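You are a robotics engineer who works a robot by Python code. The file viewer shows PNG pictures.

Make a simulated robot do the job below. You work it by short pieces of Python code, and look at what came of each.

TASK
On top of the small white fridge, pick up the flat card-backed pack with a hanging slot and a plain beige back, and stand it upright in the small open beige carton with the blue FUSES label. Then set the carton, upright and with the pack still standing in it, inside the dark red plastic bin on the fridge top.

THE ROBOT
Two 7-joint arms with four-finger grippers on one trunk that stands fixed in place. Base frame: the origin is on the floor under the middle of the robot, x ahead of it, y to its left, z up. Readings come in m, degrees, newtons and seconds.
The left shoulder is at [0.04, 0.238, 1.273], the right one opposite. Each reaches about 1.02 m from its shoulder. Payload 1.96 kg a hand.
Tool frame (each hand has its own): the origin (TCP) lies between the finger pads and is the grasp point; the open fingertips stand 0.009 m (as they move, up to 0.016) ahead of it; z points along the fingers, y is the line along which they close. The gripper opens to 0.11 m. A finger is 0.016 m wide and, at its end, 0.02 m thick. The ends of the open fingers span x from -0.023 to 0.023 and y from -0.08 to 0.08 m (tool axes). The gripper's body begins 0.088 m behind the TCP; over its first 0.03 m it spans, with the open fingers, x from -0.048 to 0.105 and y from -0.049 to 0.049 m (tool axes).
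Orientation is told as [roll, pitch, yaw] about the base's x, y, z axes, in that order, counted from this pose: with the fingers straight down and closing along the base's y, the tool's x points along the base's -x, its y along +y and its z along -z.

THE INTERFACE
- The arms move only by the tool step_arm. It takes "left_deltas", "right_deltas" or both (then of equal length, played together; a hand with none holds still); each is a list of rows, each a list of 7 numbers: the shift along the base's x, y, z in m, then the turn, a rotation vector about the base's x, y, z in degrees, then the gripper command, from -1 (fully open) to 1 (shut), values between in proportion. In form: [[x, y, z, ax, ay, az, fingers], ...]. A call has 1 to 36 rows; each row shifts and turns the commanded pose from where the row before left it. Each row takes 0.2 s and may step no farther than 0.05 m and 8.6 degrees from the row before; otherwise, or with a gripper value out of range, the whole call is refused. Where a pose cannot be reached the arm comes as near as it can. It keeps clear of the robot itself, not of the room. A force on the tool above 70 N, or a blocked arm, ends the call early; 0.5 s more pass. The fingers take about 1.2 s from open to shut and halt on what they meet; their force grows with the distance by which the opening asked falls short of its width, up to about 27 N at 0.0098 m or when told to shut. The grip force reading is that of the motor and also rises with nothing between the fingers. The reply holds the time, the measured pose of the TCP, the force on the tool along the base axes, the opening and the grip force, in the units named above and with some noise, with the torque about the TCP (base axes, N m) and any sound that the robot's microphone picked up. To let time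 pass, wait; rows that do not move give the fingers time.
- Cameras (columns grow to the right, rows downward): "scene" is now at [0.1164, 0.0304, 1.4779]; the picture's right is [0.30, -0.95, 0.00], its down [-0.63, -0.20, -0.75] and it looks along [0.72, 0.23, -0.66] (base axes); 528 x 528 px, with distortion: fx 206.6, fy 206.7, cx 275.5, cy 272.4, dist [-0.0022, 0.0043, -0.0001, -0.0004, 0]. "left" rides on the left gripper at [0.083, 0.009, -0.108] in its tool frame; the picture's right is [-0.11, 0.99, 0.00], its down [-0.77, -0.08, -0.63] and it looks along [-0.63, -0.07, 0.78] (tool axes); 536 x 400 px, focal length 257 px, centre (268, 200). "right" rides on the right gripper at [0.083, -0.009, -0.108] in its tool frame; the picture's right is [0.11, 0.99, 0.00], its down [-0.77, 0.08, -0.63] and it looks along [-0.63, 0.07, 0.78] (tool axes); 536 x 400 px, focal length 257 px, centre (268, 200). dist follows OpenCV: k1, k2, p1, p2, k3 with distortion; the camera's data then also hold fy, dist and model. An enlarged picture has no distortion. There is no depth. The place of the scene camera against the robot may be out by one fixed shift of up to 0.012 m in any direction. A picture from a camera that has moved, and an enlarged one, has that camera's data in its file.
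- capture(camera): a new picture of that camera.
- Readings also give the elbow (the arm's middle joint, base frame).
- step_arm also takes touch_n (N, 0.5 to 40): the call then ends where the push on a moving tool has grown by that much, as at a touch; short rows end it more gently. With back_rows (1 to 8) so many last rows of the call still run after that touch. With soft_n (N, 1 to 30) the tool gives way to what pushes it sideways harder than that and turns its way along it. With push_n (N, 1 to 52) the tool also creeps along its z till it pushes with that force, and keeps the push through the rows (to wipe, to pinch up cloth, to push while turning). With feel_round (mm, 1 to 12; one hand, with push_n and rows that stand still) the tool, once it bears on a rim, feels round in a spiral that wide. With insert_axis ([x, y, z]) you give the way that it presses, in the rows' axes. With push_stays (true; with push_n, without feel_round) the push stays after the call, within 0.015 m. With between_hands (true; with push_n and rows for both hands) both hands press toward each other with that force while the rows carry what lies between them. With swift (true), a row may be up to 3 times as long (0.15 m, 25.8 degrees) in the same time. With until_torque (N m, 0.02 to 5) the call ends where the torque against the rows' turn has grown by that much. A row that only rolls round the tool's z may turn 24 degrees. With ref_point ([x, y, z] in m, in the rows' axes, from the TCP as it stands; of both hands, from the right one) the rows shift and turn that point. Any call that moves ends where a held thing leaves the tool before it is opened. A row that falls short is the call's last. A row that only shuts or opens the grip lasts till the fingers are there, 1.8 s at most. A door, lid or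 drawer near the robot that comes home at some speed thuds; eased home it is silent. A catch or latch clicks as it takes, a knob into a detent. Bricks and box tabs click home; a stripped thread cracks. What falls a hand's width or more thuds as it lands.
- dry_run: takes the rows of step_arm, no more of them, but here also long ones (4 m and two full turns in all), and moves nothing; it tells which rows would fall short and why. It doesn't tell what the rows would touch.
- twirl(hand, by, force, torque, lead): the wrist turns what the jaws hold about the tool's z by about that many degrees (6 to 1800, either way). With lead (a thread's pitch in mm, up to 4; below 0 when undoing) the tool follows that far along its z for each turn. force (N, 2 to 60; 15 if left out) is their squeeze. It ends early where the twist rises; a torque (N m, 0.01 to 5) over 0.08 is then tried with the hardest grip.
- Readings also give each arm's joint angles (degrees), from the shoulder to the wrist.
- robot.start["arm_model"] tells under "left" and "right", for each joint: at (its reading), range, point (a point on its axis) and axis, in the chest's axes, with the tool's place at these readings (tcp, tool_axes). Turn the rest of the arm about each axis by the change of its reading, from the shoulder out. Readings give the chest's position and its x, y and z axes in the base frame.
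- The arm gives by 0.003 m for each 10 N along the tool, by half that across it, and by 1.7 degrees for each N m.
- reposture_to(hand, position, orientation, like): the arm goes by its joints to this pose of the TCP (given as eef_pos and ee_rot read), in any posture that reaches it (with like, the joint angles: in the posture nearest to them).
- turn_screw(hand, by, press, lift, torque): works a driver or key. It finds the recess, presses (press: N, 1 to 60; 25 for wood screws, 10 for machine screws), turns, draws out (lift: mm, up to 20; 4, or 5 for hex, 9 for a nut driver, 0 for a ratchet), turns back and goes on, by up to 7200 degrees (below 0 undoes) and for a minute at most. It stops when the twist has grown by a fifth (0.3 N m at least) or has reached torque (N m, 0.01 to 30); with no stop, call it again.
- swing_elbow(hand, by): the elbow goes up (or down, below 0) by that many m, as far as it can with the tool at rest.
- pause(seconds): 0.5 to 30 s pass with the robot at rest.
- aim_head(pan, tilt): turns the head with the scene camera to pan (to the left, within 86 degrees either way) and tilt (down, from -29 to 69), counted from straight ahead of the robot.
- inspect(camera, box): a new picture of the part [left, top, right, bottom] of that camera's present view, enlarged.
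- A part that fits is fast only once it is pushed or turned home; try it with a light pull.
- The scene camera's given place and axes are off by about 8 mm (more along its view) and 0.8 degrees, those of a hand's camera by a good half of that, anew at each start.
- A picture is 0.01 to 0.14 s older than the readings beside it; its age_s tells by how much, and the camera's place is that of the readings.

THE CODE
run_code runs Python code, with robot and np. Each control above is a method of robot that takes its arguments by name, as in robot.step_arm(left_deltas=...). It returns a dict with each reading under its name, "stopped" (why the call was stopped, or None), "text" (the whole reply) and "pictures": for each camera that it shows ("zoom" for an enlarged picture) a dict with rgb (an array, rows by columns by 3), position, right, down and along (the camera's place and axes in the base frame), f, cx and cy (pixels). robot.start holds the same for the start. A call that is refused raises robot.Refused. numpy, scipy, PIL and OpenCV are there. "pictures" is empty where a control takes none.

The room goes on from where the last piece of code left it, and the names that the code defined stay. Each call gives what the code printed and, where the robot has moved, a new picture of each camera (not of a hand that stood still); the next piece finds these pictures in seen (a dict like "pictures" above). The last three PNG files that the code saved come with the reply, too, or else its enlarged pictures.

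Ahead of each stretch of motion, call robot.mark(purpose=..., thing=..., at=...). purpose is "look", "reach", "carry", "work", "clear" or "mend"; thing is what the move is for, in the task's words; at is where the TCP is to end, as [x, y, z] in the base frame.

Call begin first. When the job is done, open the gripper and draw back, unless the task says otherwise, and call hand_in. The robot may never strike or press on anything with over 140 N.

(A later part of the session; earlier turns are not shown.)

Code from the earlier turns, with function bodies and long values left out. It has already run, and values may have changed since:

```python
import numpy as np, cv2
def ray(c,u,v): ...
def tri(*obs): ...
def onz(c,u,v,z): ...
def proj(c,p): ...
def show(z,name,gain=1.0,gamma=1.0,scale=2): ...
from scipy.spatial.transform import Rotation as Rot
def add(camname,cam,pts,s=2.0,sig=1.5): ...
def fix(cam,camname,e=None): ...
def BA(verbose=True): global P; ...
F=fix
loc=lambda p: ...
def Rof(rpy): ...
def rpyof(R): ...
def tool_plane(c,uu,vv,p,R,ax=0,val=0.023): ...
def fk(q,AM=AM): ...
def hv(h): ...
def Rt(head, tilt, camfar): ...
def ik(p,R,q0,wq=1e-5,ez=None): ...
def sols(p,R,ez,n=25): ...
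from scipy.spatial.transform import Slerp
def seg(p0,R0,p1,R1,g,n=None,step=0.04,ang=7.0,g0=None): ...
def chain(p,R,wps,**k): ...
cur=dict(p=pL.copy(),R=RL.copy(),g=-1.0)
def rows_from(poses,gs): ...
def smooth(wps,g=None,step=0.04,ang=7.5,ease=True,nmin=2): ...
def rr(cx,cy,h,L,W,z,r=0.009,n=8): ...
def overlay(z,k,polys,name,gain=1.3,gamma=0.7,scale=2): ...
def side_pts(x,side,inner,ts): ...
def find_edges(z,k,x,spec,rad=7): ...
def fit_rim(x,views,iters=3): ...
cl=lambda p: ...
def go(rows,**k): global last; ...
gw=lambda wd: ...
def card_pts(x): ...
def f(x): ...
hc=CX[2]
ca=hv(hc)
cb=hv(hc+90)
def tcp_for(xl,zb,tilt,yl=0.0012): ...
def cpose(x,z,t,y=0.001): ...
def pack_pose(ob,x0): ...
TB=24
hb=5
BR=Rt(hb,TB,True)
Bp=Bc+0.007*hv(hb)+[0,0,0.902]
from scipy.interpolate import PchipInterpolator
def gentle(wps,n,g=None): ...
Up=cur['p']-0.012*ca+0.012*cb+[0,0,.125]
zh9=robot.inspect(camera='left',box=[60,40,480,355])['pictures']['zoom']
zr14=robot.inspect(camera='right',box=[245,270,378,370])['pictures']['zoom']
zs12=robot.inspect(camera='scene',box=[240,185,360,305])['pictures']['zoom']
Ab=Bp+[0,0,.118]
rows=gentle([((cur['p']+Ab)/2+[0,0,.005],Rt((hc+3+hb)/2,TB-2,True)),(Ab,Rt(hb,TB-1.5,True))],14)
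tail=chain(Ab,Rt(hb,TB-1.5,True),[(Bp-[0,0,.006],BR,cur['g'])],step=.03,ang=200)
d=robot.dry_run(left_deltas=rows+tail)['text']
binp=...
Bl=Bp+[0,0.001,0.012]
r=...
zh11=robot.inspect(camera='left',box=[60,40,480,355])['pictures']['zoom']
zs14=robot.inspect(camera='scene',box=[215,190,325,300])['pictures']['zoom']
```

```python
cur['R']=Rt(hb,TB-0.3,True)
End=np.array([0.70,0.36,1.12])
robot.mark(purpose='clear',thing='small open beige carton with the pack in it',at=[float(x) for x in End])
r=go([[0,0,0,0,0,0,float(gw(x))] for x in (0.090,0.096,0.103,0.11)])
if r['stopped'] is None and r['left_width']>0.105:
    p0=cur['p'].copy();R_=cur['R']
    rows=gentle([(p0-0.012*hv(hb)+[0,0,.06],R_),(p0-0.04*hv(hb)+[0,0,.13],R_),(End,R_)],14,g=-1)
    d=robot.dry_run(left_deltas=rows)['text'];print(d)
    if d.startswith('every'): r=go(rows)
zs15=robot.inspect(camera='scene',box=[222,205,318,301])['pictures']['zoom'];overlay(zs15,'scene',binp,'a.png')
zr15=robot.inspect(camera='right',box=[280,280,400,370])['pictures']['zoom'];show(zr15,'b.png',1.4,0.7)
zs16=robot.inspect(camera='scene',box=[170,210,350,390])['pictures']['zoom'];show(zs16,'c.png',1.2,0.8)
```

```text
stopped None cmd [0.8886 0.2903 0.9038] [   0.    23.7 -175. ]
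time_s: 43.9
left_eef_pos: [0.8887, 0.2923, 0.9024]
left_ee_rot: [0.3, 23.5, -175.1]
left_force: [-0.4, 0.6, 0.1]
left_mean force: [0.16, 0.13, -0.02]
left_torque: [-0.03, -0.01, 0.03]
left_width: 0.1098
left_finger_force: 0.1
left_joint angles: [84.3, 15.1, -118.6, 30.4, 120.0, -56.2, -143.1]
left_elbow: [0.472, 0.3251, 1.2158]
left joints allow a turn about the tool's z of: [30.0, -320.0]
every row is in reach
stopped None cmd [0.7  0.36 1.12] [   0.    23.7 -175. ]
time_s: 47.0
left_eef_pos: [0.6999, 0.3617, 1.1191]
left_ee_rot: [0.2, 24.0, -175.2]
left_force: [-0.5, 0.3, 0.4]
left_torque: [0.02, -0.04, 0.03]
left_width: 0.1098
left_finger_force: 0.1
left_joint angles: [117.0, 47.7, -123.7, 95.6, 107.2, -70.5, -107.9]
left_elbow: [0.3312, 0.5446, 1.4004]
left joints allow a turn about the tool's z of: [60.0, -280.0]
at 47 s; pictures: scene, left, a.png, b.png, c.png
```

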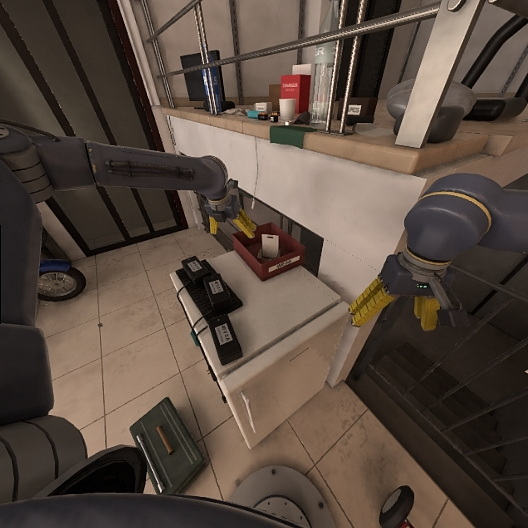

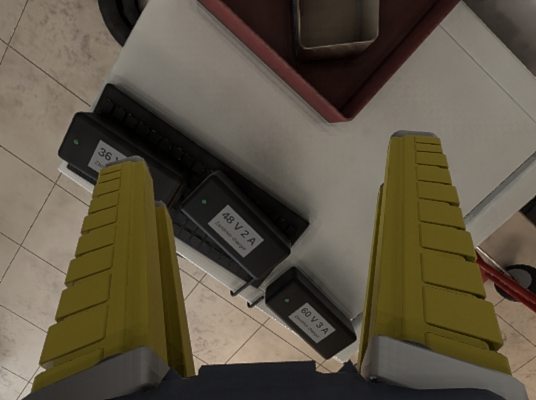

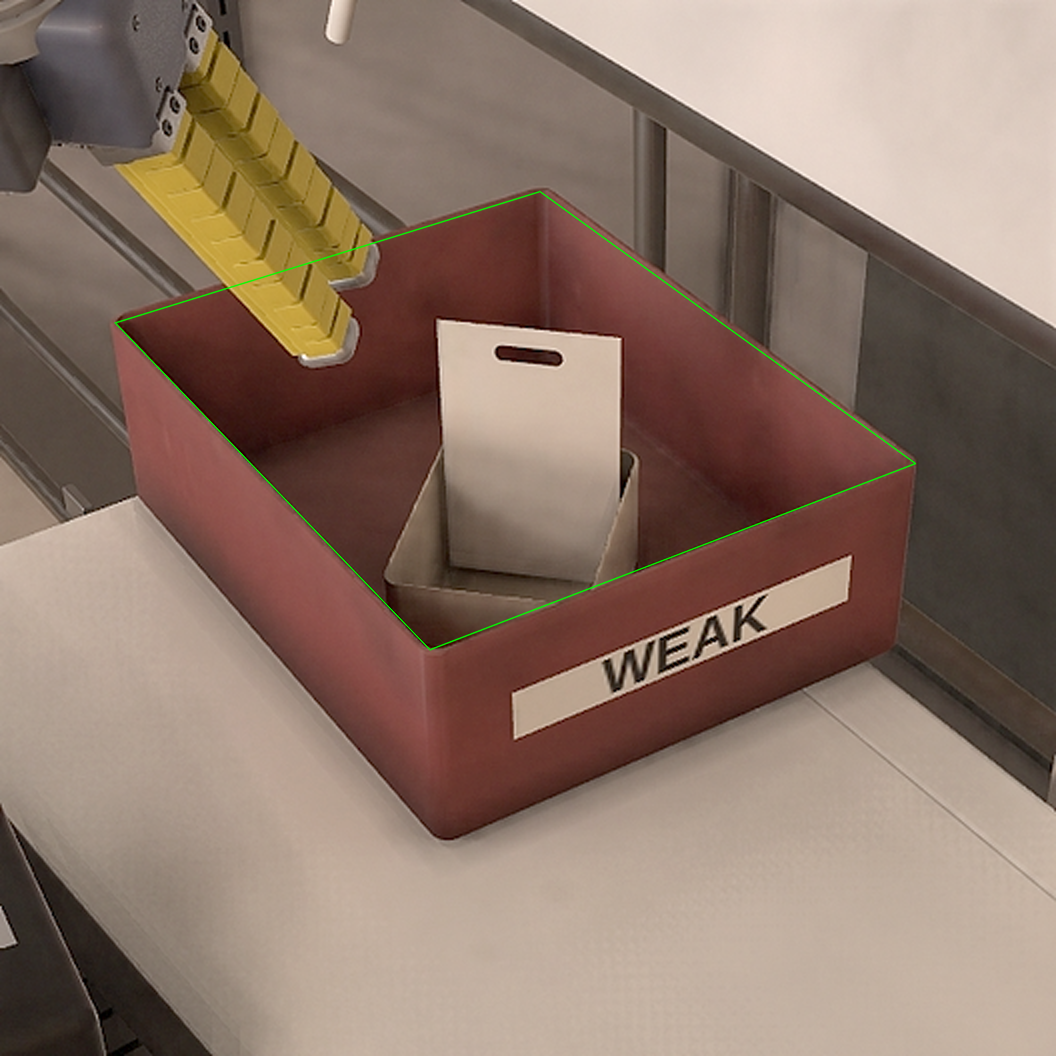

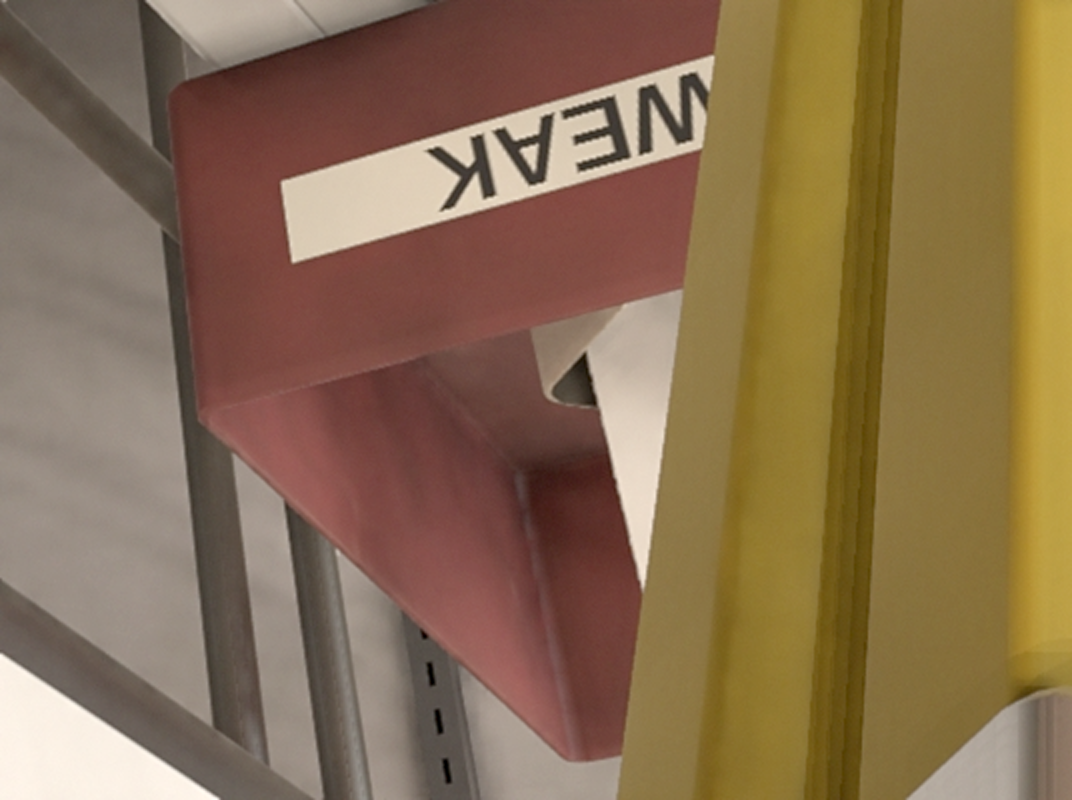

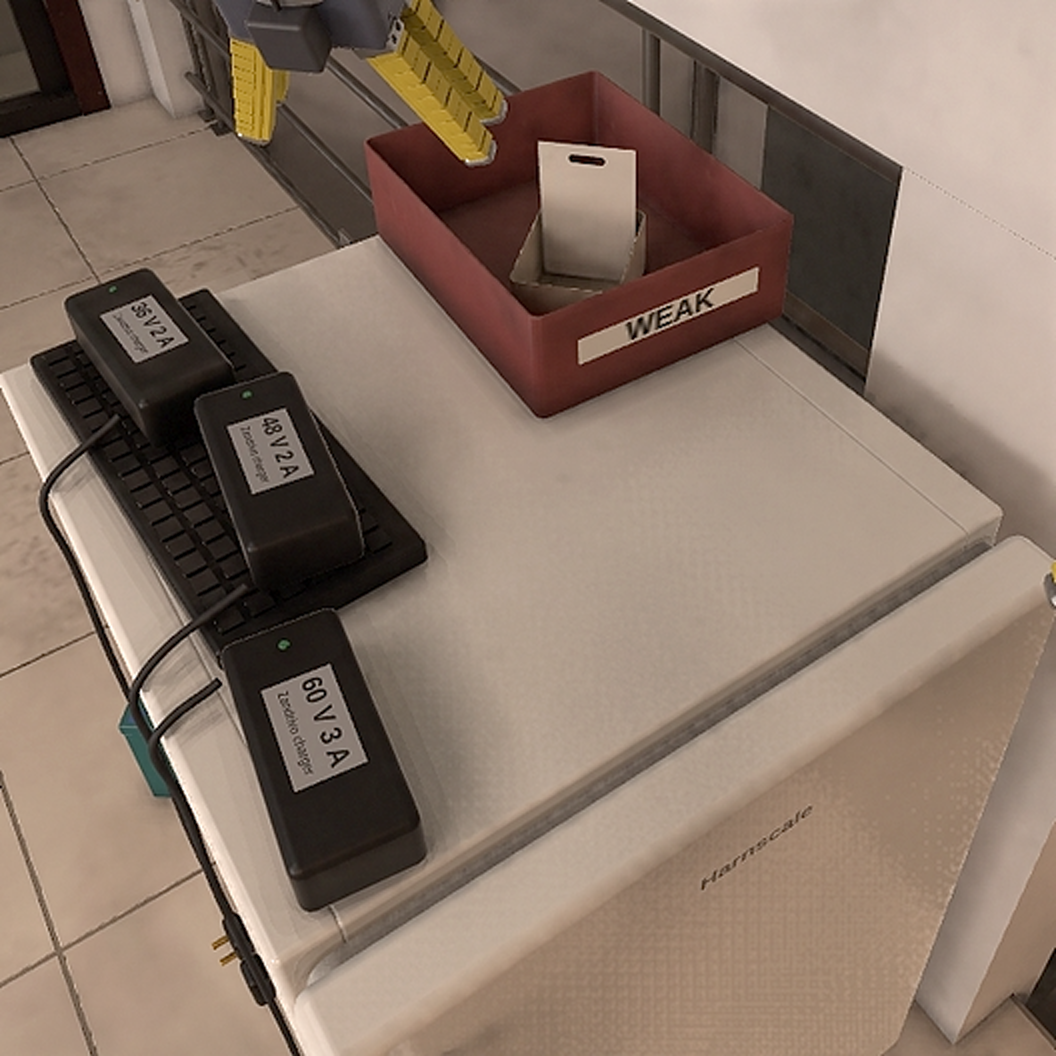

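```python
zs17=robot.inspect(camera='scene',box=[222,205,318,301])['pictures']['zoom']
c=F(zs17,'scene')
C_=onz(c,437/2,320/2,0.985);D_=onz(c,622/2,338/2,0.985);B_=onz(c,450/2,567/2,0.855)
print(C_,D_,B_,np.linalg.norm(C_-D_),'tilt',np.degrees(np.arctan2(np.linalg.norm((C_-B_)[:2]),0.13)))
overlay(zs17,'scene',[(np.array([C_,D_,D_-[0,0,.13],C_-[0,0,.13]]),(0,255,0))],'a.png')
```

```text
[0.9127 0.3311 0.985 ] [0.9197 0.2508 0.985 ] [0.9118 0.3307 0.855 ] 0.08056085053747583 tilt 0.42952093477324454
at 47 s; pictures: a.png
```

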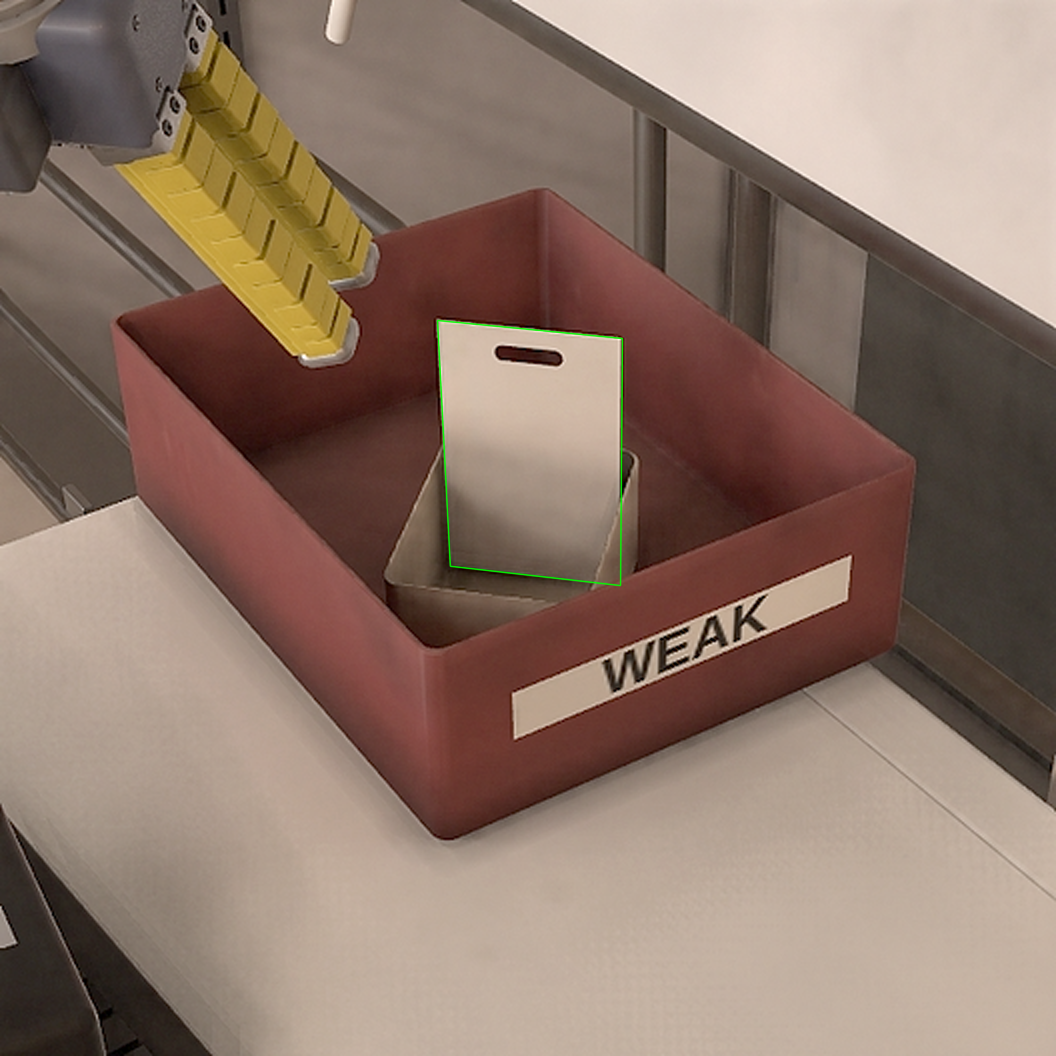

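Request:
hand_in()

```text
Handed in.
```

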